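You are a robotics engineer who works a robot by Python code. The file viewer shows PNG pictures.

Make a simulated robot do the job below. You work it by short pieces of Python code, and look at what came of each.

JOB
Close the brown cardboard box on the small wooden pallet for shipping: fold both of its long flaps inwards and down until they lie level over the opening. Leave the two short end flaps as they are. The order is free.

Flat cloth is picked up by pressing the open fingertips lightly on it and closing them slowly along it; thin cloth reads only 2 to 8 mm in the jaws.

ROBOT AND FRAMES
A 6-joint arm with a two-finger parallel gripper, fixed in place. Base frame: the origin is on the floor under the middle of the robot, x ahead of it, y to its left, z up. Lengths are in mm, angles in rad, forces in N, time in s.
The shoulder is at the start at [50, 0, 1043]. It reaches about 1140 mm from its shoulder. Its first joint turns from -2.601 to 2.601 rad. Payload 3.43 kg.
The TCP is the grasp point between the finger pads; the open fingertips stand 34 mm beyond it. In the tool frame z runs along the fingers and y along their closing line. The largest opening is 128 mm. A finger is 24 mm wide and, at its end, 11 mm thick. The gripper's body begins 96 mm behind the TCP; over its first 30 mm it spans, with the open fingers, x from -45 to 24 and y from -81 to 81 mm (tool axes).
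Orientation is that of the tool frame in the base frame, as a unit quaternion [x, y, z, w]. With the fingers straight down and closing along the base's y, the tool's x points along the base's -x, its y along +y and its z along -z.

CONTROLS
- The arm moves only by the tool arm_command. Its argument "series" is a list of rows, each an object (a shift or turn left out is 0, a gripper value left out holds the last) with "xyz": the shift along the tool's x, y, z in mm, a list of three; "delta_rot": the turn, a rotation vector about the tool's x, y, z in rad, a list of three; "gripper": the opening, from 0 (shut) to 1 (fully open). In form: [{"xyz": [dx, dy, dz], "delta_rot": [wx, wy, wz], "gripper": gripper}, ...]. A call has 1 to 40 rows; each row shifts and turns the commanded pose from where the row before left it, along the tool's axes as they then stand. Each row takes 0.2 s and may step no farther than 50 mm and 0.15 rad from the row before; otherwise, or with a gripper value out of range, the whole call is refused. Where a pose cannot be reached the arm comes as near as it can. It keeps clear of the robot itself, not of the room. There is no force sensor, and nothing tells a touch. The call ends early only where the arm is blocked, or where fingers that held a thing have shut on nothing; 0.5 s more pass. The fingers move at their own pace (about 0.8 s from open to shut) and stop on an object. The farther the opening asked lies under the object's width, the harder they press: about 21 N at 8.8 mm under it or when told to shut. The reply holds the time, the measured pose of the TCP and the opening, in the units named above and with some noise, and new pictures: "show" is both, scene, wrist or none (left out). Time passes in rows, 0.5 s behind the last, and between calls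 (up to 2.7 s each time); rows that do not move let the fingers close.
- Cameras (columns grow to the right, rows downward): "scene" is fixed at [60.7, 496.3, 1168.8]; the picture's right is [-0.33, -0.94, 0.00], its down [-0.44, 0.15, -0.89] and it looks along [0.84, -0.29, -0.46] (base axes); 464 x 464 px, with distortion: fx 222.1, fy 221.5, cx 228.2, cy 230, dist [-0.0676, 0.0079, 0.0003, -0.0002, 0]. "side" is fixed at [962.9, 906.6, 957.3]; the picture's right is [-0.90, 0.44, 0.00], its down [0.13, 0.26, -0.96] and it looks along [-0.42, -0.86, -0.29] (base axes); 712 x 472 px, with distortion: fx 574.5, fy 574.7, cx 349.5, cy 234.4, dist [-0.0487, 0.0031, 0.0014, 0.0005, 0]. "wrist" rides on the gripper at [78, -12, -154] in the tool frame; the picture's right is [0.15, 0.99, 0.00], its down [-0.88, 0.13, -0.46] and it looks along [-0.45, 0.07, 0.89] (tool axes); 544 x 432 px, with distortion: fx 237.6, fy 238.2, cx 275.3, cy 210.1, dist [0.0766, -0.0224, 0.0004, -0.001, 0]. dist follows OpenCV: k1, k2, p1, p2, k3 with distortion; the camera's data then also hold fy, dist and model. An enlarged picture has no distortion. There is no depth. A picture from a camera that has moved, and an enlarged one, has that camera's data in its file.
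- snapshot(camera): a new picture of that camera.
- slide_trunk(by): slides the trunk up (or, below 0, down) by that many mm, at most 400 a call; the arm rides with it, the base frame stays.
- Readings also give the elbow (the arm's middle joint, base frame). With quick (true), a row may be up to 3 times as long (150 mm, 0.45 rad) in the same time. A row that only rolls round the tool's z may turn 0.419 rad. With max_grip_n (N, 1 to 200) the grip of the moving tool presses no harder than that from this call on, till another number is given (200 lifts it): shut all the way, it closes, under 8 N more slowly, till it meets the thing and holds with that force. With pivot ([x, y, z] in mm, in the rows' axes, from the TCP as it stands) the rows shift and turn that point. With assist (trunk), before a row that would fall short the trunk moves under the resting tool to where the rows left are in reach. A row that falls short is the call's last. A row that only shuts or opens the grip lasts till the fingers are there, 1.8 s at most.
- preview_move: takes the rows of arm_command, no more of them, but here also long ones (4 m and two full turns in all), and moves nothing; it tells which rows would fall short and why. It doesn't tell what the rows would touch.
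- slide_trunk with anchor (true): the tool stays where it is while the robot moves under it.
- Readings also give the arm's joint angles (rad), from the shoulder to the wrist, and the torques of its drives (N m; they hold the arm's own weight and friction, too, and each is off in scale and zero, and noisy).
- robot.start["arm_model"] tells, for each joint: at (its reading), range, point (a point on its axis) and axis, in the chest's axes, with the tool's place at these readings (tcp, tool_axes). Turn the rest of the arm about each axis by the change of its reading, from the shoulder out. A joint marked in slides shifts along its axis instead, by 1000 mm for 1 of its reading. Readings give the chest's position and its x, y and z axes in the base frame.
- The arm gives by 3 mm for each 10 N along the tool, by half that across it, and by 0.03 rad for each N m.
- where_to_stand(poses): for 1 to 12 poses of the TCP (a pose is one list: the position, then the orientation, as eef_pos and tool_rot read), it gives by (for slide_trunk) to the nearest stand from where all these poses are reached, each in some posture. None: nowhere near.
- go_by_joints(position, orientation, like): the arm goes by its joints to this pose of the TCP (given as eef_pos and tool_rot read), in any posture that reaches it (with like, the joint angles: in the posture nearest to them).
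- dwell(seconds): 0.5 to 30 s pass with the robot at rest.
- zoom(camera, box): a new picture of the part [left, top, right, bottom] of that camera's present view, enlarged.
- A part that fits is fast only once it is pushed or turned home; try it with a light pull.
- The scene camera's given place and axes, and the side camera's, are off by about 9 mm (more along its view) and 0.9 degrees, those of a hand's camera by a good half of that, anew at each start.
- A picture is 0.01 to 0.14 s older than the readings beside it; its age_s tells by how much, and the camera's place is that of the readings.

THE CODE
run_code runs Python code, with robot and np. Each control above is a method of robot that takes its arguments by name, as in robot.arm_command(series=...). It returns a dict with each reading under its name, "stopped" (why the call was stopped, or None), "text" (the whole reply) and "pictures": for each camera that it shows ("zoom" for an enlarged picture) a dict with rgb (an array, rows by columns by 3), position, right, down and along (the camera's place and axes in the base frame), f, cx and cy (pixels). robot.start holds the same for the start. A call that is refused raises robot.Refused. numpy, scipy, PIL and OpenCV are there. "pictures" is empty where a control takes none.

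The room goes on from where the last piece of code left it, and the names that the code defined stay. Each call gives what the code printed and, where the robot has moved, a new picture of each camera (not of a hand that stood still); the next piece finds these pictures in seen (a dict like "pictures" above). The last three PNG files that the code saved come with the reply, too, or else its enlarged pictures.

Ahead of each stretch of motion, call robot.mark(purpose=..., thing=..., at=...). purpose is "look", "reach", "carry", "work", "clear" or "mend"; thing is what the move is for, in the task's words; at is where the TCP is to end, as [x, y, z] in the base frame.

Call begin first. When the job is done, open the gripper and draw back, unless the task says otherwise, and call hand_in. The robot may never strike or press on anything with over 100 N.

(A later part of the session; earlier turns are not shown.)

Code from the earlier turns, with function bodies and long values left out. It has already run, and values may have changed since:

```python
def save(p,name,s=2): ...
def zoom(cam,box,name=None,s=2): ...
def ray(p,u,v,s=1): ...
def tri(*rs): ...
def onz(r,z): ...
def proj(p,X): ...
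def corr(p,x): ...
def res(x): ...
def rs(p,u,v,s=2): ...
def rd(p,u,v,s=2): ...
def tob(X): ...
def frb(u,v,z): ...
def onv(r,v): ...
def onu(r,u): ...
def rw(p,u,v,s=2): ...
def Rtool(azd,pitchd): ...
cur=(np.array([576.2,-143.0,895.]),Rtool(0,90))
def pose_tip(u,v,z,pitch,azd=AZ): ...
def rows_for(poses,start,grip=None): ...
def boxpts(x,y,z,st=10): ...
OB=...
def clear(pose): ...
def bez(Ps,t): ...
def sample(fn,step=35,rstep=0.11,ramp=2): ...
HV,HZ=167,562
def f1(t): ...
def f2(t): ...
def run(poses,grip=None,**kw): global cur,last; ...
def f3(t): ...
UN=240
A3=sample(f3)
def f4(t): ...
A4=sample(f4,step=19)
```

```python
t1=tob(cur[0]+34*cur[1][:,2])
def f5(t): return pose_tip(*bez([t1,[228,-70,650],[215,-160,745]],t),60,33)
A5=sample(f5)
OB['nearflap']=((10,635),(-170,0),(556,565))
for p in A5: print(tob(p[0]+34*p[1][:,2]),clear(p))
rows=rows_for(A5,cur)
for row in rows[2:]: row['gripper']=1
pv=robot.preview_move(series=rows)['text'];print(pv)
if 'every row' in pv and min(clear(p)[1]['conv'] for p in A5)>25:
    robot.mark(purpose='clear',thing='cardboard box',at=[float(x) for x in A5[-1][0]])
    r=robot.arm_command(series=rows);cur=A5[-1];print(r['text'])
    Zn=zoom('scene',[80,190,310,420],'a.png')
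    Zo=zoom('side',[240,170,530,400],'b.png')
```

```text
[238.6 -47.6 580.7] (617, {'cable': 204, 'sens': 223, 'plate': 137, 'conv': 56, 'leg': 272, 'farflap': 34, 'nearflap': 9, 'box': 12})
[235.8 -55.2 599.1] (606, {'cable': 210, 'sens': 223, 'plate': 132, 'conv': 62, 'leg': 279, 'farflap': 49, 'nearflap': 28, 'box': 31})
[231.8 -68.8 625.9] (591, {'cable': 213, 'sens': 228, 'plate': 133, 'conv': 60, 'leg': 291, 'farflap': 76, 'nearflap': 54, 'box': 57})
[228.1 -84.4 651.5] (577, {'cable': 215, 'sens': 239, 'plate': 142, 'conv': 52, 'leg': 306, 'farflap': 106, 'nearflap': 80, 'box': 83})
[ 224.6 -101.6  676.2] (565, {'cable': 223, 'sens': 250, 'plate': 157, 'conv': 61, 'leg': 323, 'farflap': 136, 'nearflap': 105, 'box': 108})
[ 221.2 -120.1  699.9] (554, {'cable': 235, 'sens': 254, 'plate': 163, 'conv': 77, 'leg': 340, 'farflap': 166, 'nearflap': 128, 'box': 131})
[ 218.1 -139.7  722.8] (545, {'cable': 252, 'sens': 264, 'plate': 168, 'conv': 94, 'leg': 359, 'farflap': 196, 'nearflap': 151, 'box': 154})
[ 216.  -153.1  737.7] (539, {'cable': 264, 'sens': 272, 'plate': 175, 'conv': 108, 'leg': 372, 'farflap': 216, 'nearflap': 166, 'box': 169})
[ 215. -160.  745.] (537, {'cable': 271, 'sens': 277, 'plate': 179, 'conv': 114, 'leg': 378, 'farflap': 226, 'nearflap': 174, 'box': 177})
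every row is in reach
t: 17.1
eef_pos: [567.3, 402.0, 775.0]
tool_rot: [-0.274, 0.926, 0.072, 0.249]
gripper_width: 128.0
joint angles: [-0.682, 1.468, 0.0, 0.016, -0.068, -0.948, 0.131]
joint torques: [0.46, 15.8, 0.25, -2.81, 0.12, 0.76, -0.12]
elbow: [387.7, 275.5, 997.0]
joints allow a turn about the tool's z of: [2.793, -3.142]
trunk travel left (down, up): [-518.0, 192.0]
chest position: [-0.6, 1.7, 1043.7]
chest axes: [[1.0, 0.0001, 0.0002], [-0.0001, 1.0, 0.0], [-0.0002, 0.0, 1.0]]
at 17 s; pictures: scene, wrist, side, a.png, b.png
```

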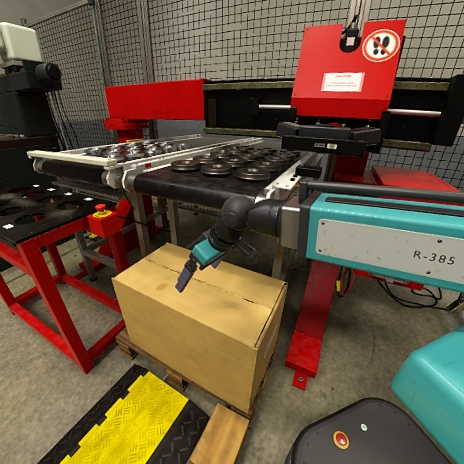

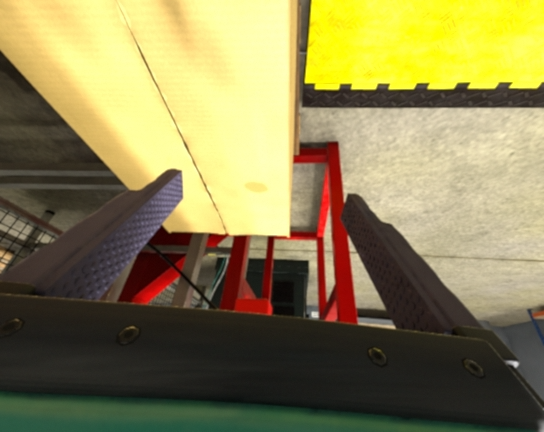

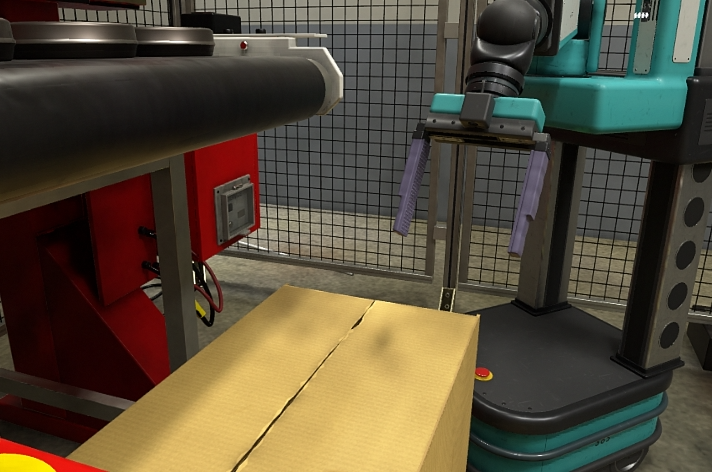

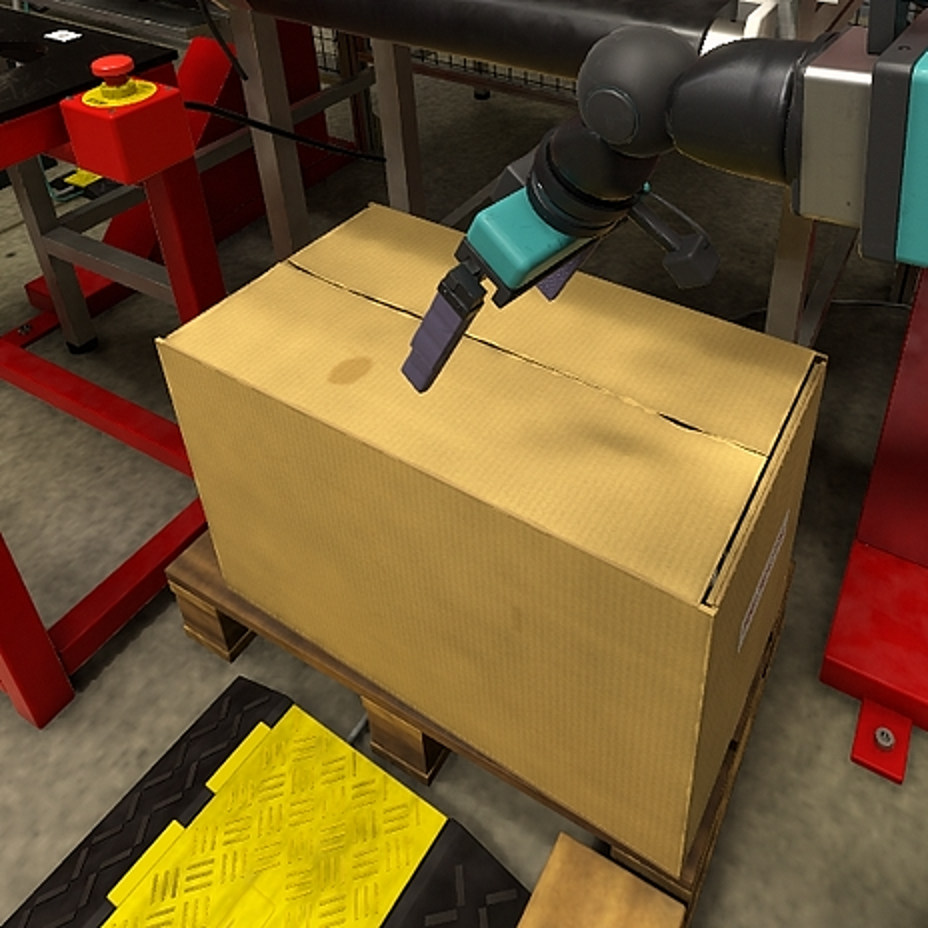

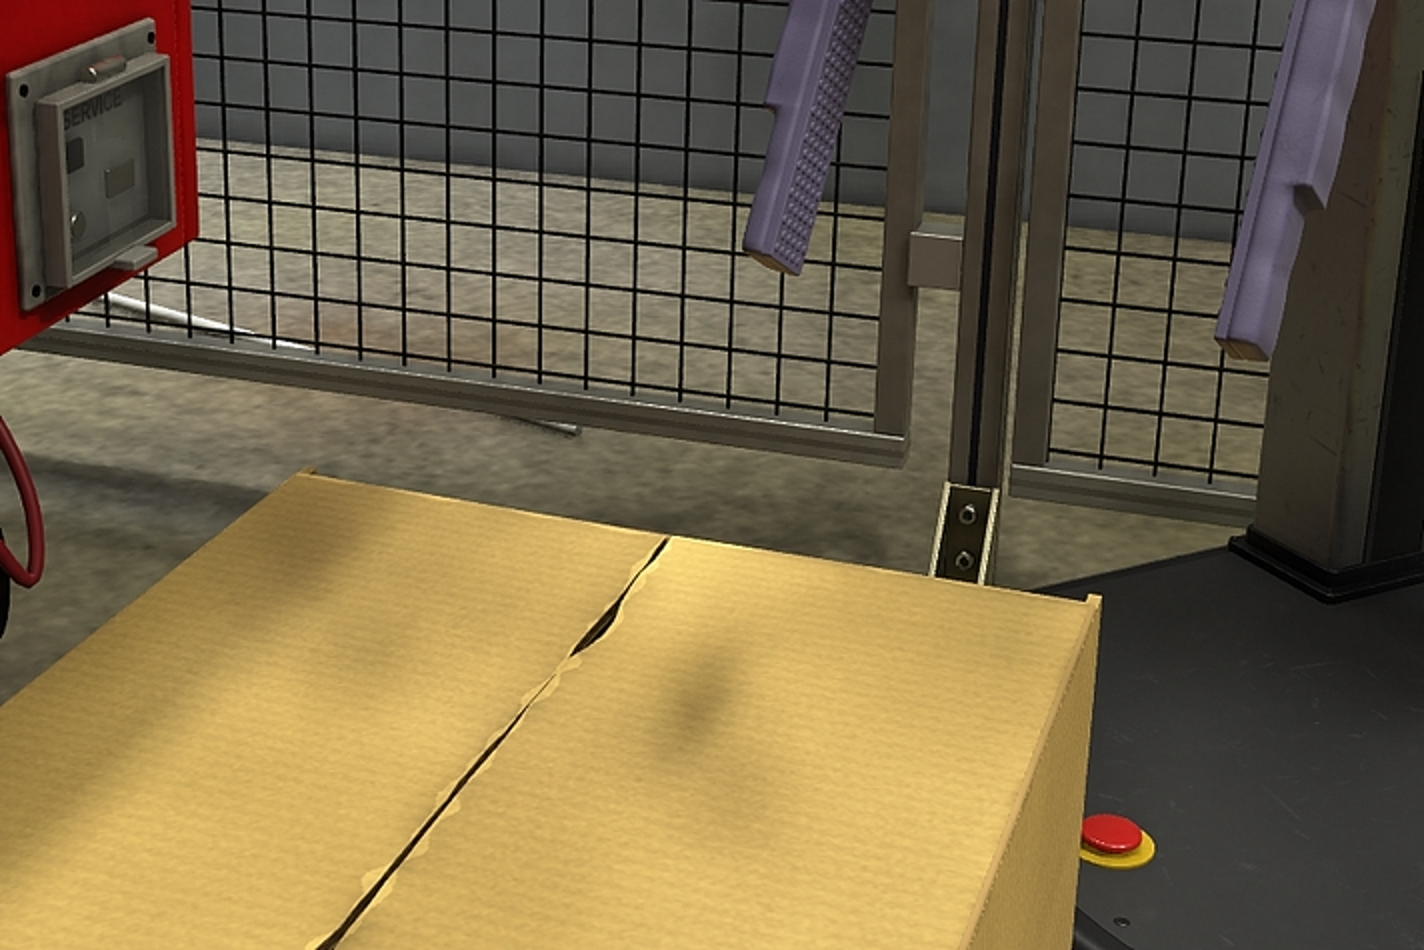

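Request:
hand_in()

```text
Handed in.
```

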